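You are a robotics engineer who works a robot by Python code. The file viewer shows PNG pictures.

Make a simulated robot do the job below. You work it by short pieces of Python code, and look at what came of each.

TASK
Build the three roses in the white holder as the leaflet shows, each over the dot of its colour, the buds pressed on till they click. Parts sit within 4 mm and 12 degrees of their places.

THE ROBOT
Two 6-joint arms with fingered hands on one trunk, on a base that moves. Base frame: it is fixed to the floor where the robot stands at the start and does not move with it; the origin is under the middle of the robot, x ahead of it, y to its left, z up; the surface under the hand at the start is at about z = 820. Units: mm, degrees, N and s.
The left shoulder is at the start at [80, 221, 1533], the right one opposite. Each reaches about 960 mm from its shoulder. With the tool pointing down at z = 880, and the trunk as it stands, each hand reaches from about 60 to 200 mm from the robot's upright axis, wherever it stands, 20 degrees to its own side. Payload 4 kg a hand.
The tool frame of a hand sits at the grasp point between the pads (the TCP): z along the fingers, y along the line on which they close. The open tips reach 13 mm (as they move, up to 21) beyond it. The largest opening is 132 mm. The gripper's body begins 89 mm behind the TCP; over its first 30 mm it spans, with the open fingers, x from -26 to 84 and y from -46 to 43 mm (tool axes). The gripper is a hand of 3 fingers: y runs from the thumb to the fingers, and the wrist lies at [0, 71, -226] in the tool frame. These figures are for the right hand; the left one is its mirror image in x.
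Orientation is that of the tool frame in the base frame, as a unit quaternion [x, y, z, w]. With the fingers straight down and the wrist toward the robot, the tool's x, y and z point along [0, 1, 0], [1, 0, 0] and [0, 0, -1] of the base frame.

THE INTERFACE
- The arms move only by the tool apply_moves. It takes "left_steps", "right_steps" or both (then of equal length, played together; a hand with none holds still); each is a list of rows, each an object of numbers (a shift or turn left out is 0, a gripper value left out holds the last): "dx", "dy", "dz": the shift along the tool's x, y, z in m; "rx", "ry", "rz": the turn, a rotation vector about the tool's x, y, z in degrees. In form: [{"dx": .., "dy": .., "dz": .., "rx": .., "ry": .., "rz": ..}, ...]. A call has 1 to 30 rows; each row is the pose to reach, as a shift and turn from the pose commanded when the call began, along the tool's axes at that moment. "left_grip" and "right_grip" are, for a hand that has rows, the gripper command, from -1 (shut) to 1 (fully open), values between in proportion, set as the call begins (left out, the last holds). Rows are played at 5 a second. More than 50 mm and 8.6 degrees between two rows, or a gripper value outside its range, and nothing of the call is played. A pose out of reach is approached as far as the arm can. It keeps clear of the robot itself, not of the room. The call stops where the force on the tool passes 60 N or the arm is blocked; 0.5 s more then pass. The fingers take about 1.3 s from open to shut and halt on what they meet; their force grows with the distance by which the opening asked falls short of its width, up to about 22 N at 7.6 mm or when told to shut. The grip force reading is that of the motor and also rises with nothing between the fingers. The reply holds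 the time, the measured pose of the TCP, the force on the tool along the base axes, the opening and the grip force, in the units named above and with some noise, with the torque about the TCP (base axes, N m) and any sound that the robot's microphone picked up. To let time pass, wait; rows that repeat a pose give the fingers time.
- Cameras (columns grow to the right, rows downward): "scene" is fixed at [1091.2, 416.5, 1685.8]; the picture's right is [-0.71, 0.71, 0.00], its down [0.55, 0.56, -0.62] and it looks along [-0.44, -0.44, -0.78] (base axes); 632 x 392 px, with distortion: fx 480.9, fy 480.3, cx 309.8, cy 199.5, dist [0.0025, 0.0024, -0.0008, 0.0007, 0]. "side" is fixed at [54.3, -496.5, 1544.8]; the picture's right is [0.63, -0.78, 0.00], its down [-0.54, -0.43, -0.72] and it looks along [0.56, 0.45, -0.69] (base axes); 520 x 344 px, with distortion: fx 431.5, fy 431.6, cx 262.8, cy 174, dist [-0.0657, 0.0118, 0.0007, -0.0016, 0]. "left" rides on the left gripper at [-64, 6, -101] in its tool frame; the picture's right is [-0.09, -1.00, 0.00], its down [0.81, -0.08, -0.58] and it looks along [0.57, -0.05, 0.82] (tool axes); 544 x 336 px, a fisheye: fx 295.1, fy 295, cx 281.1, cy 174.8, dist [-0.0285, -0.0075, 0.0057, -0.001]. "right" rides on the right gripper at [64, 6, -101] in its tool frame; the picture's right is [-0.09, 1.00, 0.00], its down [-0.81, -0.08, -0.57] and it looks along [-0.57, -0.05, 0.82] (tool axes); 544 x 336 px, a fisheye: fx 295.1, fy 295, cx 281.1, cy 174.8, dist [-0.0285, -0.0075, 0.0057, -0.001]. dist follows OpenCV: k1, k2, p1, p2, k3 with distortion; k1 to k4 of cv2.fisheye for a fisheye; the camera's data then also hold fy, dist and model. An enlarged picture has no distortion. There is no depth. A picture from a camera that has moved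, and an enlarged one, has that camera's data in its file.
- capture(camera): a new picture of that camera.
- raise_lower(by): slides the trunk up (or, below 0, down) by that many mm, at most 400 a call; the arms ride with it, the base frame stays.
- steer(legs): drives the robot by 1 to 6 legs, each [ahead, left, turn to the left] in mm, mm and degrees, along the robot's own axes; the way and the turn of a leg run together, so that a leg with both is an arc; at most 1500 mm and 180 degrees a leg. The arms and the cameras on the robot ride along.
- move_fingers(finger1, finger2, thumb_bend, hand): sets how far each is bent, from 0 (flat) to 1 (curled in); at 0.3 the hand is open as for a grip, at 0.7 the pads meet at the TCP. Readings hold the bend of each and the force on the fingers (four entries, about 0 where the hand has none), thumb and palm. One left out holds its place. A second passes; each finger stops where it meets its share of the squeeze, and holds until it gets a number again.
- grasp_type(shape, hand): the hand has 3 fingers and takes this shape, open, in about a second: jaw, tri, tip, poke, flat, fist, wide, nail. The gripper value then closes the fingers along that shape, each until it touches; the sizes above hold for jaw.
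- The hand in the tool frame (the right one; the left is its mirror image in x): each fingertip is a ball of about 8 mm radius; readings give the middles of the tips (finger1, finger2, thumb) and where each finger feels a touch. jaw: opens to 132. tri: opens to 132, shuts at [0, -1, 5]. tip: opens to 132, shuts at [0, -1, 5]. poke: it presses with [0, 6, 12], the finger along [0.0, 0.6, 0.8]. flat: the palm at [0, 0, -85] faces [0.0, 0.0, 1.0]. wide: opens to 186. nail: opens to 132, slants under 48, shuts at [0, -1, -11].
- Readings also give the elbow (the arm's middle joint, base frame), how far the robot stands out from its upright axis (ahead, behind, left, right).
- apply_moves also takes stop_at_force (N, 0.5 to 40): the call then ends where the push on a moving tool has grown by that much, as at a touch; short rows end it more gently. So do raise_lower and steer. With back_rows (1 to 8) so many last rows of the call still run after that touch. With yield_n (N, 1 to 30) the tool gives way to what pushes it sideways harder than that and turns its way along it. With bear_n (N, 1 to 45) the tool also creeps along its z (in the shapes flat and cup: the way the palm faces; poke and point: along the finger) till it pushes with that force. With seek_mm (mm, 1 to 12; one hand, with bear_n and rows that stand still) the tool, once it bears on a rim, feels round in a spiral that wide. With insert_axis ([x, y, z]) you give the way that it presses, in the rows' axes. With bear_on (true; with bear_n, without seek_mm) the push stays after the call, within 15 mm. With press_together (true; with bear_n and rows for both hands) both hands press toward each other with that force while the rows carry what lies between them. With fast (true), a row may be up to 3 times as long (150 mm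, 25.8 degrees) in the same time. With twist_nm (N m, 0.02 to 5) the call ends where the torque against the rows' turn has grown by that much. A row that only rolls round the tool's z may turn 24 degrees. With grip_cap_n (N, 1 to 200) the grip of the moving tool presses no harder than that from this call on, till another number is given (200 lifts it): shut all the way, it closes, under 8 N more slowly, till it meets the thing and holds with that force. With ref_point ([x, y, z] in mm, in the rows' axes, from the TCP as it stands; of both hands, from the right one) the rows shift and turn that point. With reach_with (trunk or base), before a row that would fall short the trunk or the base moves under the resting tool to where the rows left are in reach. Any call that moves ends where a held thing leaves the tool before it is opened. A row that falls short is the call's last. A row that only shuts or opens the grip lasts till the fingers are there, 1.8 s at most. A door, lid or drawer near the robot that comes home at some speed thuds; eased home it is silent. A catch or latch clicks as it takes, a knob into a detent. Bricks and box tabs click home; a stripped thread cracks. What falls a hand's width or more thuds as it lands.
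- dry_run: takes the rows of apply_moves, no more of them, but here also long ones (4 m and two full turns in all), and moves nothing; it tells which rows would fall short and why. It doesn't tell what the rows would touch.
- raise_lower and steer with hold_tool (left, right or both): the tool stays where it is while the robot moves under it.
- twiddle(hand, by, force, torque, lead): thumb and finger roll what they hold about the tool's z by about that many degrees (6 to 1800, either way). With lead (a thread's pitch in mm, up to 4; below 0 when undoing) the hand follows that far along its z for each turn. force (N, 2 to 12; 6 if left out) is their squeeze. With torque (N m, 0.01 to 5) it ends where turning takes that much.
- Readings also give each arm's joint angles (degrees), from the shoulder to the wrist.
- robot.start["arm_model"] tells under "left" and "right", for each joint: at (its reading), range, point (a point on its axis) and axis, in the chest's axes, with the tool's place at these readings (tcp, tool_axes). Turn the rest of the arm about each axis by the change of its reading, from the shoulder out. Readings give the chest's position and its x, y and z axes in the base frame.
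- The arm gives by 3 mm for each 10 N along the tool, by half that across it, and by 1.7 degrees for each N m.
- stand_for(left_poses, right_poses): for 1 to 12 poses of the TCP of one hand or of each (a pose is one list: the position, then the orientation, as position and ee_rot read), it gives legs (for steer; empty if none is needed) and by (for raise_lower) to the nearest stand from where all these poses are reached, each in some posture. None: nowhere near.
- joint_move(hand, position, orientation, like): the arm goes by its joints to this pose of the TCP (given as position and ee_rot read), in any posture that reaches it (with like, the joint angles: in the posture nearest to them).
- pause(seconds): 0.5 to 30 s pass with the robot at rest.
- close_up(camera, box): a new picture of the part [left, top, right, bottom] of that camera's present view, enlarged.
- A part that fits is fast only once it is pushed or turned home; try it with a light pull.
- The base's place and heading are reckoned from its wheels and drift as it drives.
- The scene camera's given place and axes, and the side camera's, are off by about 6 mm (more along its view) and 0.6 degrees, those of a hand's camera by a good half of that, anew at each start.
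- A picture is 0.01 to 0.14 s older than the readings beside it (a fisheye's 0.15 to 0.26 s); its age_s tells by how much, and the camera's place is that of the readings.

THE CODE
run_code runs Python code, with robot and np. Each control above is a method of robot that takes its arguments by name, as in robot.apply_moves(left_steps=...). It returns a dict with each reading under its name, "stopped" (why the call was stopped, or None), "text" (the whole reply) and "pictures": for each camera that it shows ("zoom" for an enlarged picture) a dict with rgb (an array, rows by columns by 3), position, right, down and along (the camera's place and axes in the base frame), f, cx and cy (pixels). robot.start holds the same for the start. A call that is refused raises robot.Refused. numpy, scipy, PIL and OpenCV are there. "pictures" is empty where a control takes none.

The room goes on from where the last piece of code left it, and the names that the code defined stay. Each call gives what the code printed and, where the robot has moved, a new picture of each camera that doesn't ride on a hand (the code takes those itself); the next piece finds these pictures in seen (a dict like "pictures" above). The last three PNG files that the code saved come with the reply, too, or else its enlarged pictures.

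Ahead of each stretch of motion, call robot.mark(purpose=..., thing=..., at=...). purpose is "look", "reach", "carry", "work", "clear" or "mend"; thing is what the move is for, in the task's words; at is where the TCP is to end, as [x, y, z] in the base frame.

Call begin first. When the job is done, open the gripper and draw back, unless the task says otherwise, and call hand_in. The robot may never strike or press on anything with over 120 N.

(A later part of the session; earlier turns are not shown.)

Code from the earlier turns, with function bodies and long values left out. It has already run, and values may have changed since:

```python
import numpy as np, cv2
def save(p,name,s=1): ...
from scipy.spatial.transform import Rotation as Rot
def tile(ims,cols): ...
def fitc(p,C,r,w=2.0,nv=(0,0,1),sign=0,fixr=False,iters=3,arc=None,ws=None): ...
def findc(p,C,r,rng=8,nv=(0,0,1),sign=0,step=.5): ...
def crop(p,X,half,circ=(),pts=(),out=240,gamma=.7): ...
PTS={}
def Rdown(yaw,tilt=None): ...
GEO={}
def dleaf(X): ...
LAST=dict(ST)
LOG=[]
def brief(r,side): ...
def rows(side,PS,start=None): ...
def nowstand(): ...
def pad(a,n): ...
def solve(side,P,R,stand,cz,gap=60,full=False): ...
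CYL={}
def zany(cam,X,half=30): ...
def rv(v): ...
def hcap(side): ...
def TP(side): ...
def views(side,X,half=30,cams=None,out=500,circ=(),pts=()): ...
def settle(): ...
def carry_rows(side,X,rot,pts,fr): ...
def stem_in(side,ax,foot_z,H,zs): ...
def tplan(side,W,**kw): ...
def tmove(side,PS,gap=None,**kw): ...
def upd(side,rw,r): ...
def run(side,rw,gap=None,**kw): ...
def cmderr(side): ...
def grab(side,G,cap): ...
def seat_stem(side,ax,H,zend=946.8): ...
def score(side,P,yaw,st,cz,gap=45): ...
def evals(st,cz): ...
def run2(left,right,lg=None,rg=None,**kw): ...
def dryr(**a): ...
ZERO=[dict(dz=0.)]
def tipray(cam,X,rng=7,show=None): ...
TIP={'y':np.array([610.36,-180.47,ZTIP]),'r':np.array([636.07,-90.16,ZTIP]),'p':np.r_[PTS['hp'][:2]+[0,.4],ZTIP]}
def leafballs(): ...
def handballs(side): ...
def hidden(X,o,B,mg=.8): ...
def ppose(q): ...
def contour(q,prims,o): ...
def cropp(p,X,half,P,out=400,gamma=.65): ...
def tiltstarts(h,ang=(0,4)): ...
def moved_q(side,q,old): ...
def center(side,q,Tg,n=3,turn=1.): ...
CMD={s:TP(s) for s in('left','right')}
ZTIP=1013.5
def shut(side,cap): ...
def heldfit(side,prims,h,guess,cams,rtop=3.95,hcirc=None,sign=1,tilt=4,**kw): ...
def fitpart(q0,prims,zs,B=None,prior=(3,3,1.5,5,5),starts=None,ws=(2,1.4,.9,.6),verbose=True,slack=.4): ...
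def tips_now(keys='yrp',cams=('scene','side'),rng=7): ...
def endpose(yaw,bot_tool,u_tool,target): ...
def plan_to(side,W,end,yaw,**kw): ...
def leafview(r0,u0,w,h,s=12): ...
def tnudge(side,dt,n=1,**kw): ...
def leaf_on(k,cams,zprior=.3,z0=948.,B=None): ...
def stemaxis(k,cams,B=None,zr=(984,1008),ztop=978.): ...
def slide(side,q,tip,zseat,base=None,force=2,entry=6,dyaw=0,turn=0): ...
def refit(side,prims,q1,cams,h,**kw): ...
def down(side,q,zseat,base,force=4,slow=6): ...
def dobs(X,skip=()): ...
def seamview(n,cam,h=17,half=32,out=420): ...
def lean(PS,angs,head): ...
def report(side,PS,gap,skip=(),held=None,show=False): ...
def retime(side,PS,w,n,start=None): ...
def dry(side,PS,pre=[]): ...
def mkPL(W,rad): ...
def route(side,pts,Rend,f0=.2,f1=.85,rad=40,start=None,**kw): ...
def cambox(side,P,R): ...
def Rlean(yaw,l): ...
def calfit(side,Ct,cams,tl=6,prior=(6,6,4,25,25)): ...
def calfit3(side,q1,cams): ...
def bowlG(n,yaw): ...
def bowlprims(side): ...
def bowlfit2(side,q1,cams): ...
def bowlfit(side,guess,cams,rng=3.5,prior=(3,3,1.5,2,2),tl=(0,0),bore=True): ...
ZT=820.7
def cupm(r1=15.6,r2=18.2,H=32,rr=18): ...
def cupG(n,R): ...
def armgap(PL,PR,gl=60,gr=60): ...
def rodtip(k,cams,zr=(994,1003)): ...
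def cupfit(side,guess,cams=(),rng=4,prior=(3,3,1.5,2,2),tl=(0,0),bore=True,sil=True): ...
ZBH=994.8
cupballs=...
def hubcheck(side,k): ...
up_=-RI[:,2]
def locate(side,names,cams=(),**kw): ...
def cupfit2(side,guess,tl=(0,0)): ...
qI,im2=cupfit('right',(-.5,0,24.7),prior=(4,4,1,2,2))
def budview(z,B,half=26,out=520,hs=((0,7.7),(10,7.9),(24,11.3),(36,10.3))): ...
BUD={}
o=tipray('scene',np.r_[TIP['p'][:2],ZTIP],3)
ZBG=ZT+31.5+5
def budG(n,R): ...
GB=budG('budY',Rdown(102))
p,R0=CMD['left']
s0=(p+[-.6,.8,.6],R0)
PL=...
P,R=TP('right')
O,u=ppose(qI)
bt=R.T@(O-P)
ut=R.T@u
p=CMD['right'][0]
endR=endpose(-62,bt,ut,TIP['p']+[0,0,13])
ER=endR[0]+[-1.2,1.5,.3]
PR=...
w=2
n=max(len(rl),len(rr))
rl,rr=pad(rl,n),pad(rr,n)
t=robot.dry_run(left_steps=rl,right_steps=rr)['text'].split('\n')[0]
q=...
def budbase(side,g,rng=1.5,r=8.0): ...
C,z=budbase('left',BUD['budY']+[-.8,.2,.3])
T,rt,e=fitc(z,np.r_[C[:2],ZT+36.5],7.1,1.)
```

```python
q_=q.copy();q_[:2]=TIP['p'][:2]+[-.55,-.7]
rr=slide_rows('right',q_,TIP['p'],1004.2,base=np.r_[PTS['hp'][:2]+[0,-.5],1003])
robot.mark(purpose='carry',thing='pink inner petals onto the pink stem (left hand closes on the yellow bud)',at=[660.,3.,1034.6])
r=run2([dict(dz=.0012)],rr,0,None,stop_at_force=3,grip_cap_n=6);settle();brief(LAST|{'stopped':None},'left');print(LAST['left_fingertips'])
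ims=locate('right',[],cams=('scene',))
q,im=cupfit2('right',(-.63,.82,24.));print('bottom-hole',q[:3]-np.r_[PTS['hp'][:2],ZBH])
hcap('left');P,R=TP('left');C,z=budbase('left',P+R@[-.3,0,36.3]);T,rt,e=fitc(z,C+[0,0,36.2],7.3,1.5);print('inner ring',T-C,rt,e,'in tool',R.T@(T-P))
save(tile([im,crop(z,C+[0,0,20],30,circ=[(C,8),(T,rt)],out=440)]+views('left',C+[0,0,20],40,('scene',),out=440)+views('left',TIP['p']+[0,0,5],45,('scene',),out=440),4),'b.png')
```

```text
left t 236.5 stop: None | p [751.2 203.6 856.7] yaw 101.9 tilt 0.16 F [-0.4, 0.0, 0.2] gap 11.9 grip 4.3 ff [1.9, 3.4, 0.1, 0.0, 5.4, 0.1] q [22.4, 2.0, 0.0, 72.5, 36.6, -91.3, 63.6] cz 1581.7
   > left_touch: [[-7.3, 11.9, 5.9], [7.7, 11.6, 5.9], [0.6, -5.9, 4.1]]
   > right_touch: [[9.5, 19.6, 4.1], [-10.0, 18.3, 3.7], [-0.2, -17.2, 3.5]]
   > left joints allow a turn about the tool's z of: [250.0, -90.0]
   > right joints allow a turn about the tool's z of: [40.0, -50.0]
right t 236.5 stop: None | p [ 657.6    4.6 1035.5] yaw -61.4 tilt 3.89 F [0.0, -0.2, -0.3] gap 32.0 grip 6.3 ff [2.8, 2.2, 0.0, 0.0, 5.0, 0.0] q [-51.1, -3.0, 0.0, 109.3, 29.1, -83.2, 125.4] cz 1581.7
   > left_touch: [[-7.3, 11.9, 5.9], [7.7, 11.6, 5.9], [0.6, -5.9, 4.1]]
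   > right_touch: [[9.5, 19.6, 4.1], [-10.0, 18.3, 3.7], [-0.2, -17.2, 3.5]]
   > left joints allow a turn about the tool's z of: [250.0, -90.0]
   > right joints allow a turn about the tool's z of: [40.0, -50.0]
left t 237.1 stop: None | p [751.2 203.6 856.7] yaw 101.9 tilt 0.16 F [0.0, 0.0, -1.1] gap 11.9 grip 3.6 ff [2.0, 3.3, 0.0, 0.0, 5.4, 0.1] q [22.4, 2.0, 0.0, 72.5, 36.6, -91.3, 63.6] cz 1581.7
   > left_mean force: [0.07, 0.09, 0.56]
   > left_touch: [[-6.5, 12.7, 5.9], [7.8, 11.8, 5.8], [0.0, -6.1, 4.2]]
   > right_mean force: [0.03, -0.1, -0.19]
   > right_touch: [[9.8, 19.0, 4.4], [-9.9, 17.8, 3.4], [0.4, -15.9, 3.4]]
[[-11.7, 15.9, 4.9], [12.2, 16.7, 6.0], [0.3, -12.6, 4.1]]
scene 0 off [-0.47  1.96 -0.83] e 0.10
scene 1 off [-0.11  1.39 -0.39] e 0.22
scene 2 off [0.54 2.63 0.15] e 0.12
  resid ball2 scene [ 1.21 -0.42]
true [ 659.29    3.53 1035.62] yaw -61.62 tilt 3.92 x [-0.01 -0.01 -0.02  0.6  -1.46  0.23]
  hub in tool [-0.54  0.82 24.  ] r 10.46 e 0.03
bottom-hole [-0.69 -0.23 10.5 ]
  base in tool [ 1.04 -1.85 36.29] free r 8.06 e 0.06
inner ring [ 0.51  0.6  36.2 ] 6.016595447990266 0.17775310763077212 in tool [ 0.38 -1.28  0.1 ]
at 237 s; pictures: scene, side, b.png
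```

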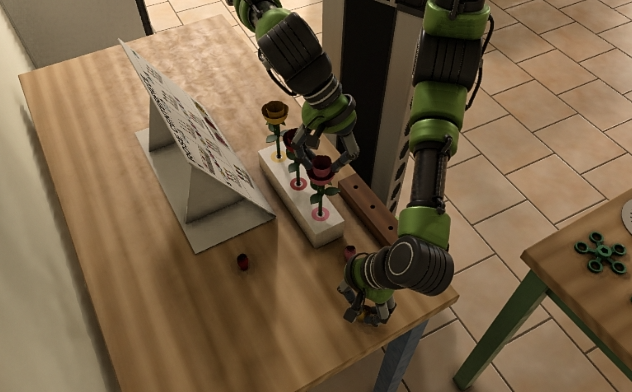

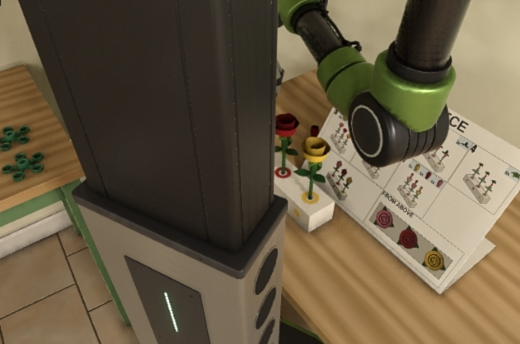

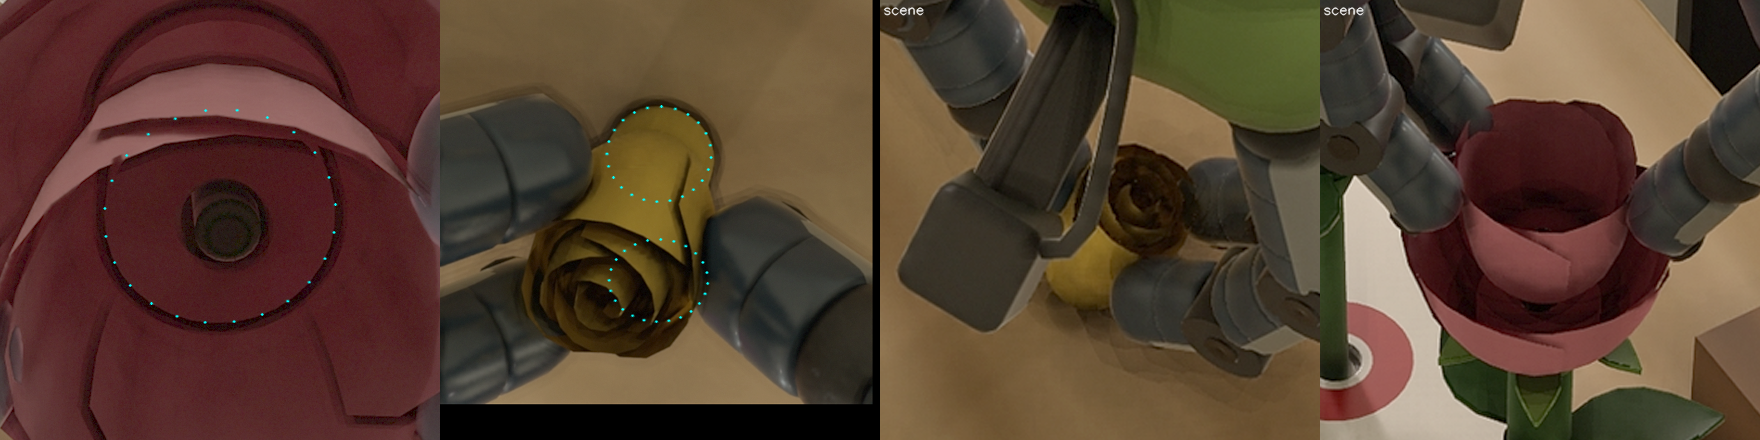

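```python
last={}
for l in LOG:
    for s in('left','right'):
        if s+'_finger_gap' in l and l[s+'_finger_gap']<36:
            f=np.array(l[s+'_fingertips']);key=(round(l[s+'_finger_gap']/2.5),l[s+'_finger forces'][4]>1)
            if last.get(s)!=key: print(s,l['t'],l[s+'_finger_gap'],f[:,1],f[:,2],l[s+'_finger forces'][:5],l[s+'_bend'],l[s+'_gripper_force'])
            last[s]=key
P,R=TP('left');z=zany('left',P+R@[0,2,15],30)
T=findc(z,P+R@[1,5.5,0.3],7.3,3);T,rt,e=fitc(z,T,7.3,1.);print('top in tool',R.T@(T-P),rt,e)
save(crop(z,P+R@[0,2,15],28,circ=[(T,rt),(C,8)],out=700),'a.png')
```

```text
right 4.5 34.7 [ 25.6  25.3 -25.9] [5.3 5.4 3.7] [0.1, 0.0, 0.0, 0.0, 0.0] [0.6, 0.6, 0.59] 0.2
right 8.5 26.1 [ 20.9  21.7 -21.7] [5.2 4.7 3.9] [0.1, 0.0, 0.0, 0.0, 0.0] [0.63, 0.63, 0.62] 0.0
right 10.7 5.5 [11.1 12.9 -9.9] [5.4 5.5 4.6] [1.3, 2.4, 0.0, 0.1, 3.7] [0.68, 0.67, 0.69] 4.1
right 23.9 0.0 [ 7.   7.3 -5.3] [3.9 4.2 3. ] [0.0, 0.0, 0.1, 0.1, 1.0] [0.71, 0.71, 0.72] 4.3
left 29.5 28.2 [ 22.2  22.8 -23.2] [4.7 4.9 4. ] [0.0, 0.1, 0.1, 0.0, 0.0] [0.61, 0.61, 0.62] 0.1
left 34.0 6.6 [  9.6  10.8 -10.9] [5.  4.5 2.8] [2.4, 2.7, 0.1, 0.0, 5.3] [0.69, 0.69, 0.68] 5.7
left 46.1 30.2 [ 23.3  23.2 -24. ] [5.  5.5 4.1] [0.0, 0.0, 0.0, 0.1, 0.1] [0.61, 0.61, 0.61] 0.2
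left 47.6 10.4 [ 12.2  12.7 -14.8] [4.9 4.1 3.9] [0.1, 0.0, 0.0, 0.0, 0.1] [0.67, 0.67, 0.66] 0.1
left 48.2 6.8 [  8.3   8.5 -12.6] [4.9 5.1 4.4] [2.1, 2.6, 0.0, 0.0, 4.9] [0.69, 0.69, 0.67] 6.0
left 61.3 29.0 [ 23.2  22.8 -24.1] [4.9 5.2 3.9] [0.0, 0.0, 0.1, 0.0, 0.0] [0.61, 0.61, 0.61] 0.0
right 61.3 24.3 [ 21.   21.2 -21.6] [6.3 6.  4.6] [0.0, 0.0, 0.0, 0.0, 0.0] [0.62, 0.62, 0.62] 0.1
right 62.7 2.1 [  9.7   8.5 -12.7] [5.7 6.4 4.8] [0.8, 0.9, 0.1, 0.0, 1.6] [0.69, 0.69, 0.69] 1.4
right 77.4 33.5 [ 24.9  25.7 -25.8] [4.6 4.7 3. ] [0.1, 0.0, 0.0, 0.0, 0.0] [0.6, 0.6, 0.6] 0.0
left 86.6 2.5 [10.6 12.8 -7.8] [4.9 4.9 3.8] [2.6, 3.6, 0.1, 0.1, 5.6] [0.68, 0.68, 0.7] 5.6
left 101.4 28.3 [ 22.6  22.9 -22.7] [5.  4.7 4.1] [0.0, 0.0, 0.0, 0.1, 0.0] [0.61, 0.61, 0.62] 0.0
left 103.5 2.3 [ 7.5 14.6 -8. ] [4.8 4.9 3.6] [1.1, 3.5, 0.1, 0.0, 4.2] [0.7, 0.67, 0.7] 4.0
left 107.3 0.1 [ 7.2 13.1 -7.2] [5.1 5.9 3.5] [1.8, 4.6, 0.0, 0.0, 4.1] [0.7, 0.67, 0.7] 4.8
left 118.7 34.7 [ 24.3  25.4 -25.8] [5.  5.9 4.3] [0.0, 0.1, 0.0, 0.1, 0.0] [0.6, 0.6, 0.59] 0.1
left 121.0 18.2 [ 13.8  16.4 -23.3] [6.  4.9 5.5] [3.6, 0.6, 0.1, 0.0, 2.2] [0.66, 0.65, 0.63] 5.0
left 131.0 19.3 [ 13.9  13.8 -20.8] [4.  4.8 4.3] [4.9, 3.3, 0.0, 0.0, 7.6] [0.67, 0.66, 0.62] 6.1
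right 137.7 17.5 [ 15.1  16.  -21.6] [6.  6.  5.2] [2.1, 0.7, 0.0, 0.1, 1.9] [0.65, 0.65, 0.63] 2.9
left 152.6 33.1 [ 25.5  24.9 -26.1] [6.3 5.  4.2] [0.0, 0.0, 0.1, 0.1, 0.0] [0.6, 0.6, 0.6] 0.0
left 154.9 18.5 [ 15.6  15.7 -20.6] [4.6 6.6 4.3] [0.2, 7.7, 0.0, 0.1, 1.3] [0.65, 0.65, 0.63] 3.4
left 155.4 19.0 [ 13.9  15.6 -20.4] [5.1 5.3 3.9] [2.7, 5.0, 0.0, 0.0, 4.8] [0.67, 0.66, 0.63] 6.1
left 156.6 5.7 [  8.    7.8 -13.2] [4.3 5.1 4.2] [0.0, 0.1, 0.0, 0.0, 0.0] [0.7, 0.7, 0.67] 0.0
left 157.1 0.1 [ 3.6  3.6 -7.2] [4.9 5.1 4.3] [0.0, 0.0, 0.0, 0.0, 0.0] [0.71, 0.71, 0.7] 5.6
left 158.6 35.1 [ 25.7  26.1 -27.2] [4.8 6.7 4.1] [0.1, 0.0, 0.0, 0.1, 0.1] [0.59, 0.59, 0.59] 0.0
left 161.0 20.4 [ 18.5  21.8 -18.9] [5.4 5.1 5.2] [1.3, 3.9, 0.1, 0.0, 1.6] [0.64, 0.62, 0.65] 0.0
left 161.5 18.7 [ 18.5  18.  -19.3] [5.4 5.9 4.7] [0.8, 6.8, 0.0, 0.0, 1.1] [0.64, 0.64, 0.64] 0.1
left 162.7 26.6 [ 20.6  20.2 -20.1] [5.4 5.4 3.7] [0.6, 0.6, 0.0, 0.0, 0.0] [0.62, 0.62, 0.62] 0.1
left 164.0 20.4 [ 16.4  16.2 -19.3] [5.2 5.7 2.4] [2.2, 3.8, 0.1, 0.1, 5.8] [0.65, 0.65, 0.63] 6.3
left 165.5 26.4 [ 20.2  20.2 -21.3] [5.4 5.9 3. ] [0.7, 1.0, 0.0, 0.1, 0.0] [0.62, 0.62, 0.61] 0.1
left 166.1 25.6 [ 21.   20.2 -21.9] [4.5 5.9 3.3] [0.6, 0.8, 0.0, 0.0, 0.1] [0.62, 0.62, 0.62] 0.2
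left 167.4 18.4 [ 16.5  17.9 -17.2] [4.6 4.2 3.4] [3.1, 3.5, 0.0, 0.0, 6.6] [0.64, 0.64, 0.65] 6.0
left 175.8 18.8 [ 16.5  17.9 -17.2] [4.6 4.2 3.4] [2.1, 4.5, 0.0, 0.0, 7.3] [0.65, 0.64, 0.65] 5.8
right 210.1 29.9 [ 24.3  22.6 -24.6] [6.4 5.2 3.7] [3.1, 1.9, 0.1, 0.0, 4.9] [0.6, 0.61, 0.61] 5.2
left 219.0 31.2 [ 23.7  23.9 -24.2] [5.1 5.3 4.6] [2.8, 2.9, 0.1, 0.1, 5.4] [0.6, 0.61, 0.61] 5.8
right 227.4 32.7 [ 25.3  25.1 -23.1] [5.  4.7 3.8] [3.1, 2.7, 0.1, 0.0, 5.8] [0.6, 0.6, 0.61] 6.2
left 236.5 11.9 [ 15.9  16.7 -12.6] [4.9 6.  4.1] [1.9, 3.4, 0.1, 0.0, 5.4] [0.65, 0.65, 0.67] 4.3
top in tool [-0.16  7.58  0.31] 7.357185450567319 0.1620632807020383
at 237 s; pictures: a.png
```

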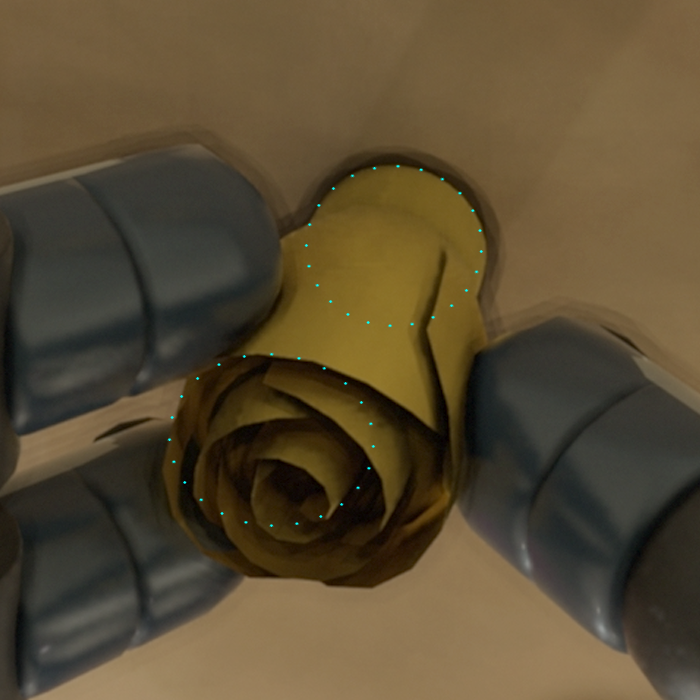

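```python
robot.mark(purpose='mend',thing='yellow bud (grip it straight)',at=[751.5,199.,856.7])
run('left',[dict(dy=-.0016,dx=.0002),dict(dy=-.0034,dx=.0005),dict(dy=-.0046,dx=.0008)],24);settle()
hcap('left');P,R=TP('left');C,z=budbase('left',P+R@[0,2.6,36.]);T,rt,e=fitc(z,C+[0,0,36.2],7.3,1.5);print('inner ring',T-C,rt,e,'in tool',R.T@(T-P));print(LAST['left_fingertips'])
save(crop(z,C+[0,0,20],30,circ=[(C,8),(T,rt)],out=600),'a.png')
```

```text
left t 238.2 stop: None | p [750.4 199.5 857. ] yaw 101.9 tilt 0.16 F [0.9, -1.1, 0.3] gap 23.0 grip 0.2 ff [0.0, 0.0, 0.0, 0.1, 0.1, 0.0] q [21.7, 1.6, 0.0, 73.2, 36.8, -91.1, 64.2] cz 1581.7
   > right_touch: [[9.4, 19.3, 3.3], [-10.6, 18.9, 4.0], [0.2, -17.5, 3.3]]
   > left joints allow a turn about the tool's z of: [250.0, -90.0]
  base in tool [-0.55  0.4  36.  ] free r 7.91 e 0.03
inner ring [-1.04  0.24 36.2 ] 6.892306418883707 0.17880402114578908 in tool [ 0.39  0.93 -0.2 ]
[[-13.0, 20.3, 5.0], [12.6, 20.2, 5.7], [0.3, -21.0, 4.3]]
at 239 s; pictures: scene, side, a.png
```

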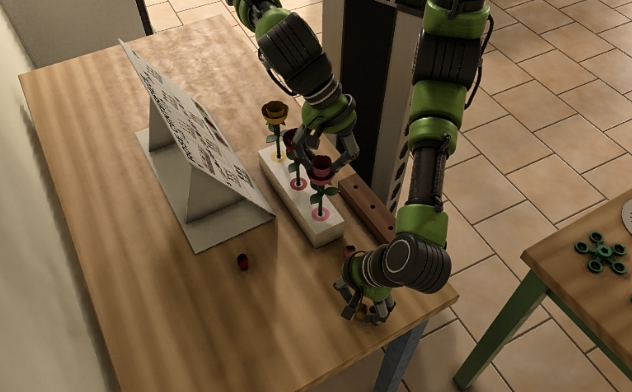

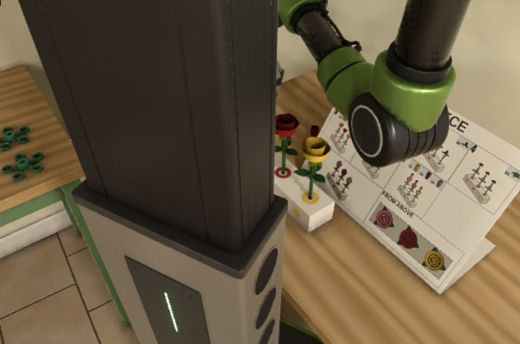

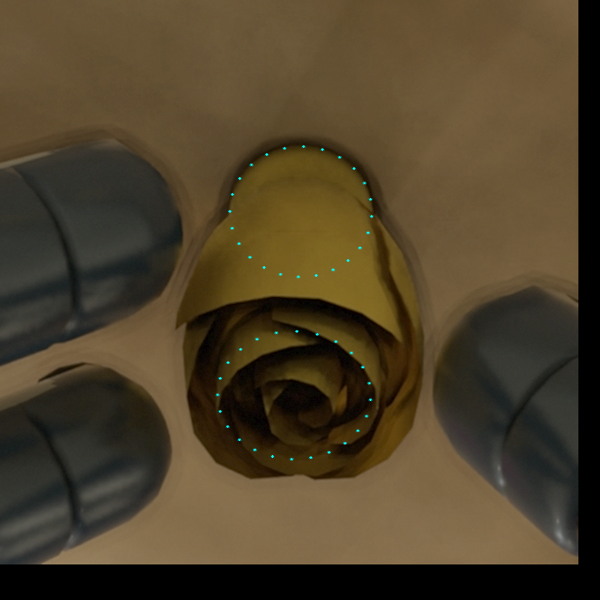

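```python
run('left',[dict(dy=-.0024,dx=-.0003)]);shut('left',6);settle();brief(LAST|{'stopped':None},'left')
def budpose(side,gb,gt):
    P,R=TP(side);C,z=budbase(side,P+R@np.array(gb,float),2.);g=P+R@np.array(gt,float)
    T=findc(z,g,3.3,3,sign=0);T,rt,e=fitc(z,g,7.2,1.5);print('  top in tool',R.T@(T-P),'r %.2f'%rt)
    return C,T,crop(z,C+[0,0,20],30,circ=[(C,8),(T,rt)],out=600)
hcap('left');C,T,im=budpose('left',(-.3,2.5,36),(0.3,3,-.2));save(im,'a.png')
```

```text
left t 239.2 stop: None | p [750.9 197.3 857. ] yaw 101.9 tilt 0.16 F [0.3, 0.2, -0.7] gap 23.1 grip 0.0 ff [0.0, 0.1, 0.1, 0.1, 0.0, 0.0] q [21.4, 1.5, 0.0, 73.3, 36.9, -90.9, 64.5] cz 1581.7
   > right_touch: [[9.9, 19.3, 3.9], [-9.5, 17.6, 3.3], [0.1, -17.4, 3.7]]
   > left joints allow a turn about the tool's z of: [250.0, -90.0]
left t 240.5 stop: None | p [750.8 197.4 856.9] yaw 101.9 tilt 0.16 F [-0.1, -0.5, 0.0] gap 13.4 grip 4.8 ff [2.2, 1.8, 0.1, 0.0, 4.1, 0.0] q [21.4, 1.5, 0.0, 73.3, 36.9, -90.9, 64.5] cz 1581.7
   > left_mean force: [0.09, 0.03, 0.3]
   > left_touch: [[-6.9, 10.5, 5.8], [7.6, 11.7, 5.2], [1.7, -6.9, 5.9]]
   > right_mean force: [0.17, -0.27, 0.04]
   > right_touch: [[9.9, 19.0, 3.9], [-9.7, 17.8, 4.5], [0.2, -16.2, 3.3]]
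   > left joints allow a turn about the tool's z of: [250.0, -90.0]
[[-11.9, 16.2, 4.8], [11.9, 15.9, 5.2], [0.2, -13.5, 4.4]]
left t 241.0 stop: None | p [750.8 197.4 857. ] yaw 101.9 tilt 0.16 F [-0.4, 0.1, -0.6] gap 12.5 grip 4.6 ff [2.4, 2.1, 0.0, 0.1, 4.6, 0.1] q [21.4, 1.5, 0.0, 73.3, 36.9, -90.9, 64.5] cz 1581.7
   > left_mean force: [-0.09, -0.31, -0.4]
   > left_touch: [[-7.1, 10.6, 6.8], [7.0, 11.0, 7.2], [0.4, -8.4, 6.0]]
   > right_mean force: [-0.17, 0.33, -0.67]
   > right_touch: [[9.1, 19.5, 3.9], [-9.4, 17.6, 3.8], [0.5, -17.0, 3.2]]
  base in tool [-0.15  2.19 36.  ] free r 7.99 e 0.02
  top in tool [ 0.69  3.31 -0.2 ] r 7.31
at 241 s; pictures: scene, side, a.png
```

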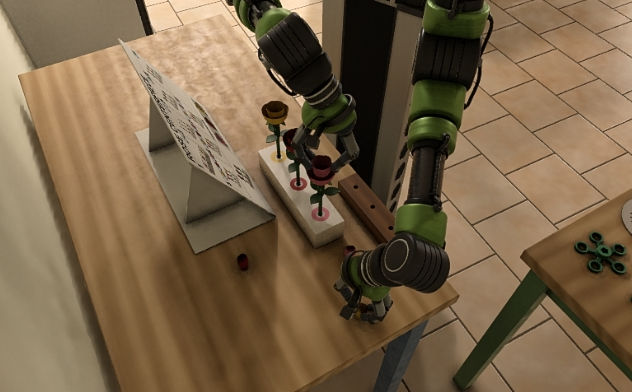

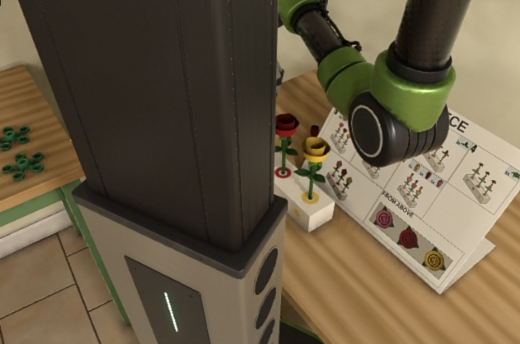

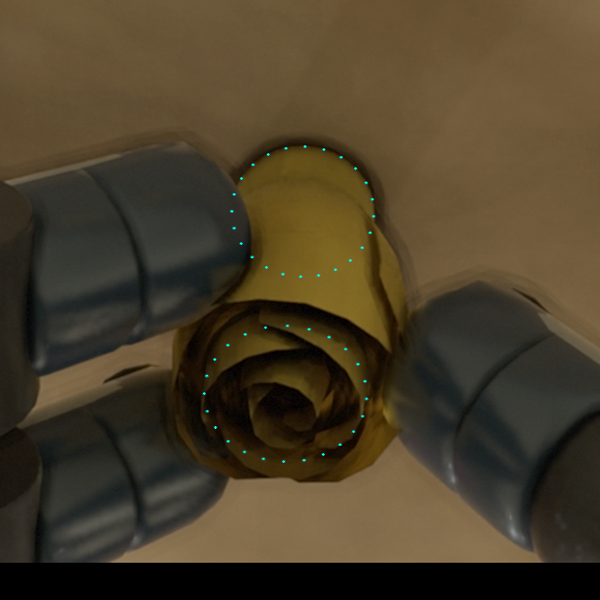

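```python
ims=[]
for k in 'yr':
    X=np.r_[PTS['h'+k][:2],1015.];ims+=views('left',X,40,('scene','side'),out=440,pts=[np.r_[X[:2],ZTIP]],circ=[(np.r_[X[:2],1028.5],18.3)])
save(tile(ims,4),'b.png')
CYL['rpc']=(*PTS['hp'][:2],19.5,1030);cmderr('left');cmderr('right');CYL.pop('budY',None)
p,R0=CMD['right']
for E_,yaw in(((560,-430,1060),-60),((620,-450,1080),-60),((600,-400,1090),-70),((580,-480,1050),-60)):
    s0=(p+[0,0,.3],R0);PR=[(p+[0,0,.2],R0),s0]+route('right',[p+[0,0,45],(615,-150,1090),E_],Rdown(yaw),.15,.7,rad=[15,60,0],start=s0,v0=7)
    report('right',PR,48,skip=('rp','rpc'));dry('right',PR)
```

```text
true-cmd [-1.13 -0.45  0.19] [ 0.11 -0.07 -0.15]
true-cmd [-0.07 -2.21 -0.97] [-0.29 -0.31  0.43]
right rows 20 joint margin -27@19 leaflet 133@19 max dq 19 end q [  66.  -36.    0.  138.    5. -142.    8.]
   clear [('rr_', (33, 1)), ('rrc', (38, 0)), ('ryc', (41, 11)), ('ry_', (51, 11))] steps 40 0.7
dry: right hand would fall short: row 15, 16, 17, 18, 19, 20 (row 15: joint 5 at its end (1 is at the shoulder); short by 38.0 mm and 0.0 degrees; the last pose is in reach with the trunk moved by -750.0 mm; with reach_with the robot looks for a place from which th
right rows 20 joint margin -33@19 leaflet 88@19 max dq 16 end q [  56.  -25.    0.  135.   19. -148.   28.]
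   clear [('rr_', (33, 1)), ('rrc', (38, 0)), ('ryc', (45, 10)), ('rr', (56, 0))] steps 40 0.7
dry: right hand would fall short: row 14, 15, 16, 17, 18, 19, 20 (row 14: joint 5 at its end (1 is at the shoulder); short by 33.0 mm and 0.0 degrees; the last pose is in reach with the trunk moved by -600.0 mm; with reach_with the robot looks for a place from whic
right rows 19 joint margin -25@18 leaflet 123@18 max dq 17 end q [  52.  -35.    0.  142.   29. -140.   46.]
   clear [('rr_', (33, 1)), ('rrc', (38, 0)), ('ryc', (46, 9)), ('rr', (56, 0))] steps 40 1.7
dry: right hand would fall short: row 14, 15, 16, 17, 18, 19 (row 14: the arm would meet the robot's body; short by 8.0 mm and 0.0 degrees; the last pose is in reach with the trunk moved by -650.0 mm; with reach_with the robot looks for a place from which the rows 
right rows 21 joint margin -30@20 leaflet 100@20 max dq 18 end q [  69.  -27.    0.  131.    2. -145.    3.]
   clear [('rr_', (33, 1)), ('rrc', (38, 0)), ('ryc', (39, 11)), ('ry_', (49, 11))] steps 40 0.7
dry: right hand would fall short: row 14, 15, 16, 17, 18, 19, 20, 21 (row 14: joint 5 at its end (1 is at the shoulder); short by 11.0 mm and 0.0 degrees; the last pose is in reach with the trunk moved by -650.0 mm; with reach_with the robot looks for a place from
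at 241 s; pictures: scene, side, b.png
```

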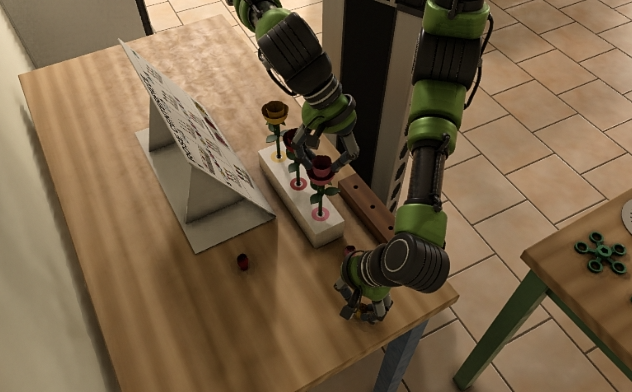

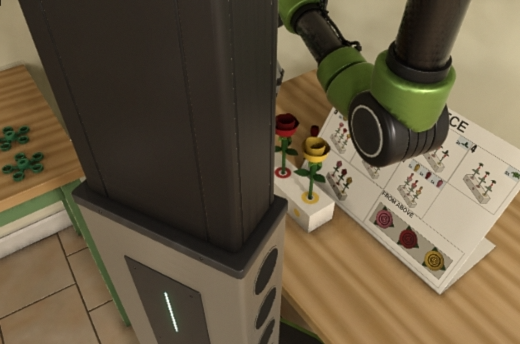

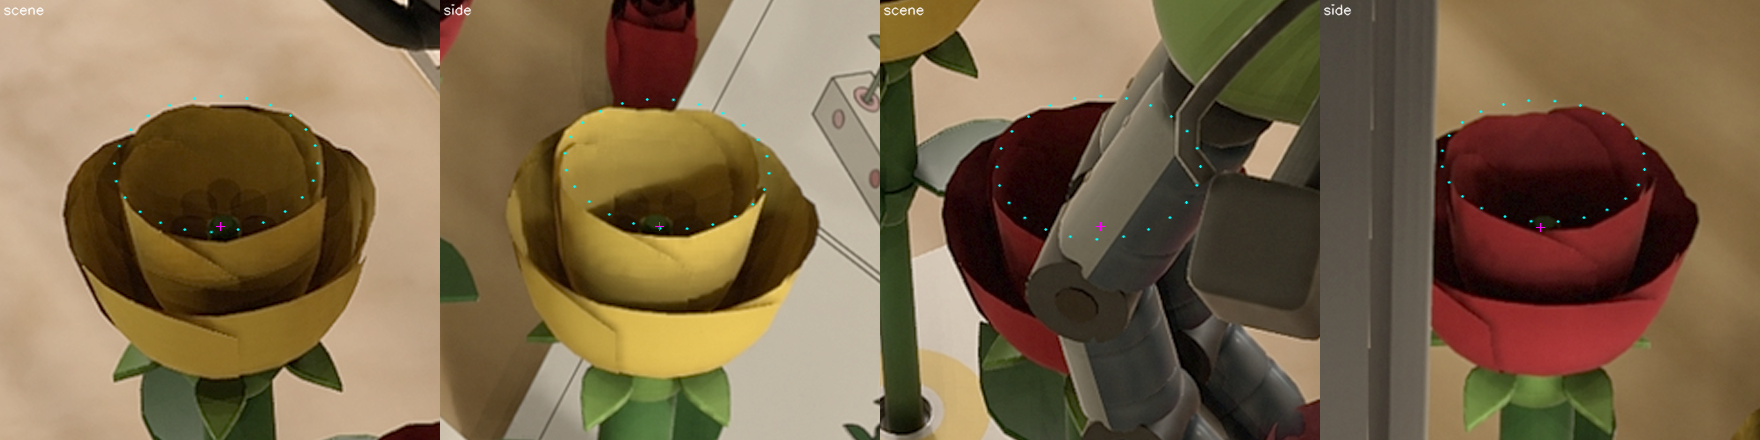

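```python
st,cz=nowstand();SC=np.array([54.3,-496.5,1544.8]);Q_=Rot.from_euler('z',st[2],degrees=True).as_matrix();SH=np.array([st[0],st[1],cz])+Q_@(GEO['right']['S']+[4,0,0])
Lh=[solve('left',(x,y,z),Rdown(100),st,cz+3,60,full=True) for x,y,z in((611,-181,1090),(611,-181,1014),(680,-100,1092))]
res=[]
for x in range(440,900,30):
  for y in range(-520,-230,30):
    for z in(960,1010,1060,1130):
      for yaw in(-45,-65,-85,-105):
        s=solve('right',(x,y,z),Rdown(yaw),st,cz+3,48,full=True)
        if s is None: continue
        q0,E,W,C_,r_=s;g=GEO['right'];mg=np.minimum(q0-g['lo'],g['hi']-q0)[[0,1,3,4,5,6]].min()
        if mg<8 or (dleaf(C_)-r_).min()<35 or abs(q0[0])>85: continue
        C2=np.vstack([C_,[E+(SH-E)*t for t in(.2,.4,.6,.8)]]);r2=np.r_[r_,[62]*4];vis=1e9
        for k in 'yr':
            d=np.r_[PTS['h'+k][:2],1030]-SC;d/=np.linalg.norm(d);v=C2-SC;vis=min(vis,(np.linalg.norm(v-np.outer(v@d,d),axis=1)-r2).min())
        ag=min((np.linalg.norm(a[3][:,None]-C_[None],axis=2)-a[4][:,None]-r_[None]).min() for a in Lh)
        if vis>25 and ag>50: res.append((round(np.linalg.norm([x-660,y-3,z-1080])),x,y,z,yaw,round(mg),round(vis),round(ag),q0.round().tolist()))
for r_ in sorted(res)[:12]: print(r_)
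```

```text
(350, 860, -280, 1130, -105, 11, 59, 55, [8.0, -2.0, 0.0, 124.0, 39.0, -104.0, 124.0])
(365, 890, -280, 1060, -105, 20, 61, 54, [8.0, -1.0, 0.0, 111.0, 38.0, -95.0, 116.0])
(365, 890, -280, 1060, -85, 8, 77, 53, [9.0, 2.0, 0.0, 107.0, 42.0, -107.0, 101.0])
(368, 890, -280, 1130, -105, 11, 77, 52, [8.0, 3.0, 0.0, 119.0, 39.0, -104.0, 124.0])
(371, 890, -280, 1010, -105, 27, 56, 56, [8.0, -2.0, 0.0, 104.0, 38.0, -88.0, 111.0])
(371, 890, -280, 1010, -85, 14, 71, 54, [9.0, 1.0, 0.0, 100.0, 41.0, -101.0, 95.0])
(385, 470, -310, 960, -45, 9, 30, 67, [-14.0, -57.0, 0.0, 126.0, 37.0, -86.0, 62.0])
(389, 890, -310, 1060, -105, 18, 63, 62, [13.0, -1.0, 0.0, 111.0, 39.0, -97.0, 113.0])
(392, 890, -310, 1130, -105, 8, 80, 62, [13.0, 3.0, 0.0, 119.0, 41.0, -107.0, 121.0])
(395, 890, -310, 1010, -105, 24, 57, 64, [13.0, -2.0, 0.0, 104.0, 39.0, -91.0, 108.0])
(395, 890, -310, 1010, -85, 12, 74, 63, [13.0, 1.0, 0.0, 100.0, 41.0, -103.0, 92.0])
(398, 860, -340, 1060, -105, 14, 46, 73, [18.0, -5.0, 0.0, 116.0, 40.0, -101.0, 109.0])
at 241 s; pictures: none, as the robot has not moved
```

```python
p,R0=CMD['right'];s0=(p+[0,0,.3],R0)
PR=[(p+[0,0,.2],R0),s0]+route('right',[p+[0,0,42],(570,-80,1075),(500,-215,1030),(472,-305,955)],Rdown(-45),.15,.7,rad=[15,50,50,0],start=s0,v0=7)
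report('right',PR,48,skip=('rp','rpc'))
ims=tips_now('y',('scene','side'),2.5);TIP['y']=np.r_[PTS['hy'][:2]+[-.2,.4],ZTIP]
budballs=[([0,3,z],r) for z,r in((2,11),(10,11.5),(18,11),(28,8.5))]
bt=np.array([-.15,2.2,36.3]);ut=np.array([0,1.,-36.2]);ut/=np.linalg.norm(ut)
endL=endpose(101,bt,ut,TIP['y']+[0,0,27]);EL=endL[0]+[.3,1.5,.8];p=CMD['left'][0]
PL=route('left',[p+[0,0,70],(735,90,1040),(690,-60,1092),(EL[0]+16,EL[1]+26,EL[2]+15),EL+[0,0,11],EL],endL[1],.2,.8,rad=[40,60,60,20,8,0],v0=8)
report('left',PL,13,held=budballs)
for w in(3,5): print(w,armgap([CMD['left']]*w+PL,PR,13,48))
w=4;rl=ZERO*w+rows('left',PL,start=CMD['left']);rr=rows('right',PR,start=CMD['right']);n=max(len(rl),len(rr));rl,rr=pad(rl,n),pad(rr,n)
t=robot.dry_run(left_steps=rl,right_steps=rr)['text'].split('\n')[0];print(t[:250])
```

```text
right rows 18 joint margin 10@17 leaflet 145@0 max dq 9 end q [-26. -56.   0. 125.  40. -79.  71.]
   clear [('ry_', (27, 10)), ('ryc', (29, 10)), ('rr_', (33, 1)), ('rrc', (33, 7))] steps 41 3.7
y [('scene', array([-0.55,  0.57]), np.float64(0.65), 0.14), ('side', array([-0.44,  0.91]), np.float64(0.53), 0.12)]
left rows 18 joint margin 10@6 leaflet 136@10 max dq 9 end q [-58. -17.   0. 129.  20. -79. 150.]
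   clear [('ryc', (11, 17)), ('rpc', (21, 9)), ('rp_', (22, 9)), ('ry_', (23, 17))] steps 42 0.3
3 [53, 53, 53, 54, 57, 56, 56, 62, 76, 97, 126, 161, 186, 176, 160, 141, 123, 103, 84, 73, 72]
5 [53, 53, 53, 53, 56, 55, 59, 59, 71, 93, 119, 150, 182, 214, 228, 209, 185, 155, 127, 103, 84, 73, 72]
every row is in reach
at 241 s; pictures: scene, side, 1205_zoom.png, 1206_zoom.png
```

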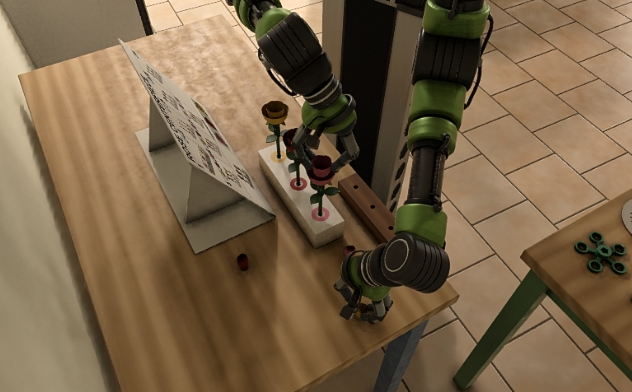

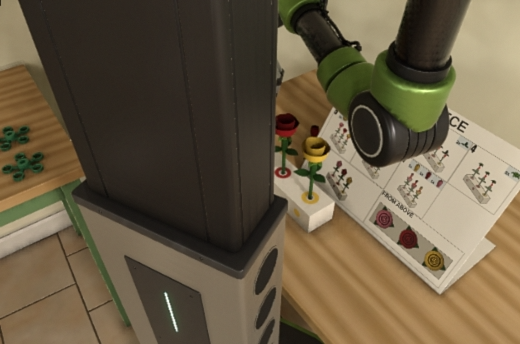

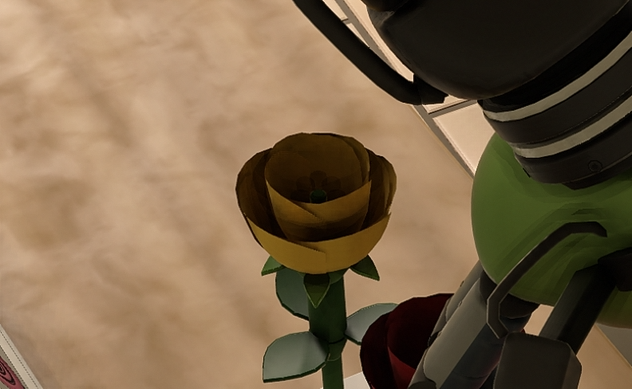

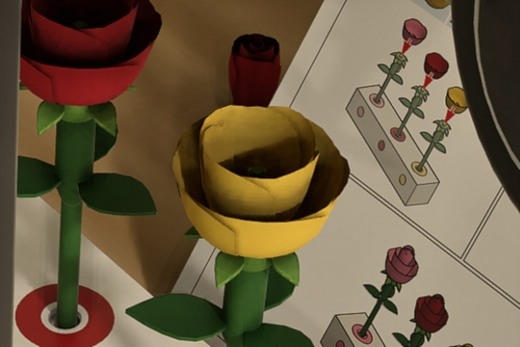

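```python
TIP['y']=np.r_[PTS['hy'][:2]+[-.45,.6],ZTIP]
robot.mark(purpose='carry',thing='yellow bud to the yellow stem (left hand); right hand lets go and draws back',at=[float(v) for v in EL])
r=run2(rl,rr,None,48);settle()
if not r['stopped']:
    ims=locate('left',['hy','hr','hp'],cams=('scene','side'))
    C,T,im=budpose('left',(-.15,2.2,36.5),(.7,3.3,.3));print('base-tip',C-TIP['y'])
    save(tile([im]+views('left',TIP['y']+[0,0,22],42,('scene','side'),out=600,pts=[TIP['y']],circ=[(C,8)]),3),'b.png')
    save(tile(views('left',TIP['y'],25,('left',),out=600,pts=[TIP['y']])+views('left',np.r_[PTS['hp'][:2],1015],45,('scene',),out=600),2),'a.png')
```

```text
left t 247.5 stop: None | p [ 609.8 -184.5 1076.5] yaw 101.4 tilt 1.61 F [-0.2, -0.1, 0.8] gap 13.4 grip 6.2 ff [2.7, 2.8, 0.0, 0.1, 5.2, 0.0] q [-58.5, -17.8, 0.0, 129.3, 19.3, -78.0, 150.4] cz 1581.9
   > left_touch: [[-8.0, 10.6, 6.7], [6.8, 10.5, 6.4], [1.1, -7.5, 6.2]]
   > left joints allow a turn about the tool's z of: [60.0, -10.0]
   > right joints allow a turn about the tool's z of: [10.0, -100.0]
right t 247.5 stop: None | p [ 470.8 -307.2  953.2] yaw -44.6 tilt 0.46 F [0.0, -0.6, -0.4] gap 47.7 grip 0.0 ff [0.0, 0.1, 0.1, 0.0, 0.0, 0.0] q [-35.3, -55.8, 0.0, 124.0, 42.2, -72.5, 76.3] cz 1581.9
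   > left_touch: [[-8.0, 10.6, 6.7], [6.8, 10.5, 6.4], [1.1, -7.5, 6.2]]
   > left joints allow a turn about the tool's z of: [60.0, -10.0]
   > right joints allow a turn about the tool's z of: [10.0, -100.0]
   hy [-1.02 -0.8 ] r 18.90 e 0.07 
   hr [-0.84 -0.82] r 18.86 e 0.02 
scene 0 off [-0.17 -0.07  0.11] e 0.11
scene 1 off [-0.8   0.    0.81] e 0.12
scene 2 off [-2.42 -2.21  0.48] e 0.15
side 0 off [ 0.14 -3.26  1.53] e 0.21
side 1 off [-0.46  1.12 -1.03] e 0.13
side 2 off [-0.4   1.55 -1.06] e 0.39
  resid ball2 scene [ 2.79 -0.26]
  resid ball0 side [-2.72 -2.93]
  resid ball2 side [1.25 0.87]
true [ 611.64 -184.4  1077.28] yaw 101.32 tilt 1.69 x [0.07 0.   0.02 0.97 0.51 0.01]
  base in tool [-0.66  2.02 36.5 ] free r 8.12 e 0.03
  top in tool [2.1 3.3 0.3] r 7.28
base-tip [ 1.19 -0.59 27.36]
at 248 s; pictures: scene, side, b.png, a.png
```

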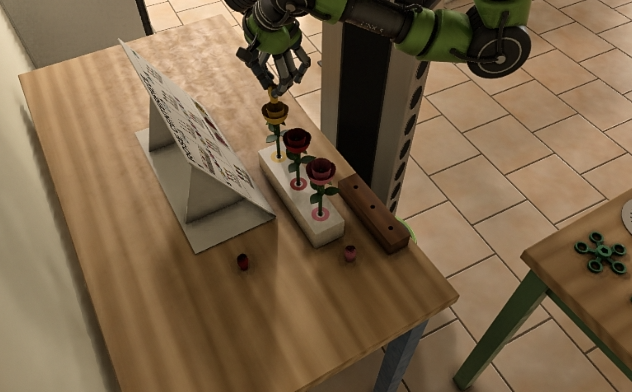

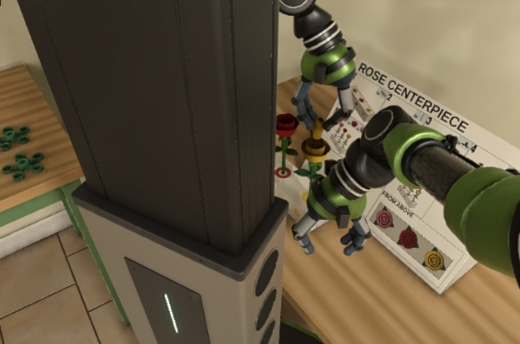

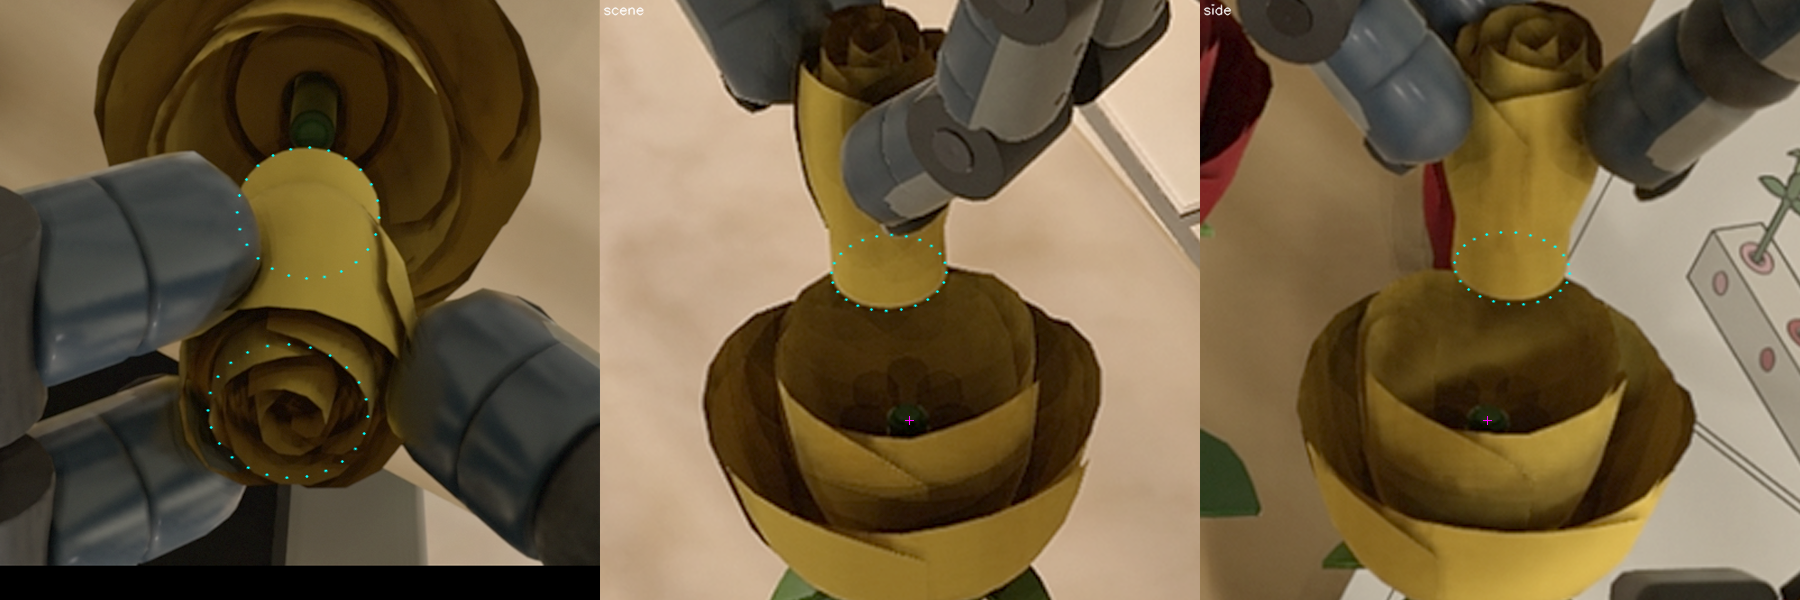

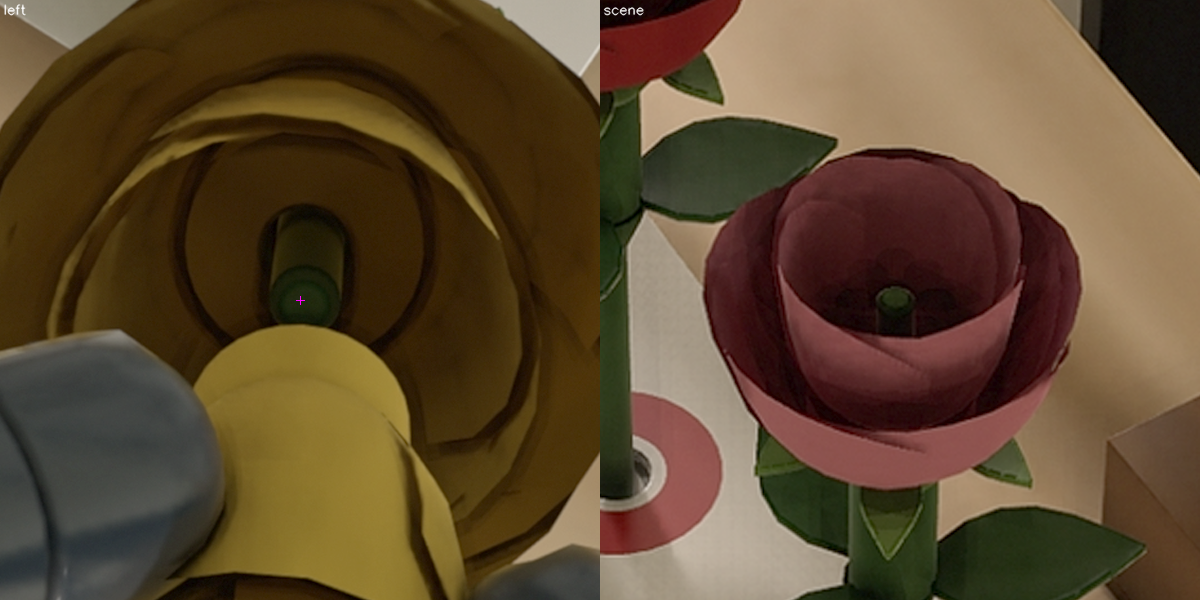

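```python
def budfit(side,C,cams,tl=(0,0)):
    zs={c:zany(c,C+[0,0,16],30) for c in(side,)+tuple(cams)};zs={c:z for c,z in zs.items() if z is not None}
    pr={'*':[('c',0.3,7.95,(-75,75),14),('s',1.5,8,7.5,8,5),('s',14,9.3,19,10.4,3),('s',21,10.7,30,11.1,4)],side:[('c',0.3,7.95,(-75,75),18),('c',36.4,7.3,(0,360),16)]}
    q,im=fitpart(np.r_[C-[0,0,.3],tl],pr,zs,handballs(side)*[1,1,1,.95],prior=(2,2,1.5,3,3),ws=(1.2,.8,.6))
    P,R=TP(side);O,u=ppose(q);print('  base in tool',R.T@(O-P),'axis in tool',R.T@u);return q,im
def handtip(side,k):
    g=TIP[k];z=zany(side,g,14);v=z['position']-g;an=np.degrees(np.arctan2(v[1],v[0]))
    T,rt,e=fitc(z,g+[0,0,1.1],1.9,.8);h=np.r_[g[:2],1000.5];Hh,rh,eh=fitc(z,h,10.5,2,sign=-1,arc=(an-125,an+125))
    print('  hand sees tip top',(T-g)[:2],'r %.2f e %.2f'%(rt,e),'| cup hub',(Hh-h)[:2],'r %.2f e %.2f'%(rh,eh));return T,crop(z,g,14,circ=[(T,rt),(Hh,rh)],out=440,gamma=.55)
q,im=budfit('left',C,('scene','side'));print('base-tip',q[:3]-TIP['y']);T,i2=handtip('left','y');o=tipray('left',TIP['y'],2);print(o[1]-TIP['y'],o[2:])
save(tile(im+[i2],4),'b.png')
```

```text
part [ 611.65 -180.94 1041.14    1.25    0.02] hand-cam slack [ 0.31 -0.17 -0.04] score 72 {'left': (33, 0.06), 'scene': (31, 0.06), 'side': (29, 0.14)}
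  base in tool [-0.62  2.33 36.23] axis in tool [-0.02  0.03 -1.  ]
base-tip [ 1.1  -0.3  27.64]
  hand sees tip top [0.55 0.37] r 2.47 e 0.11 | cup hub [-0.37  0.  ] r 10.60 e 0.08
[ 0.62 -0.29  0.  ] (np.float64(0.8684964245855947), 0.14825853770030442)
at 248 s; pictures: b.png
```

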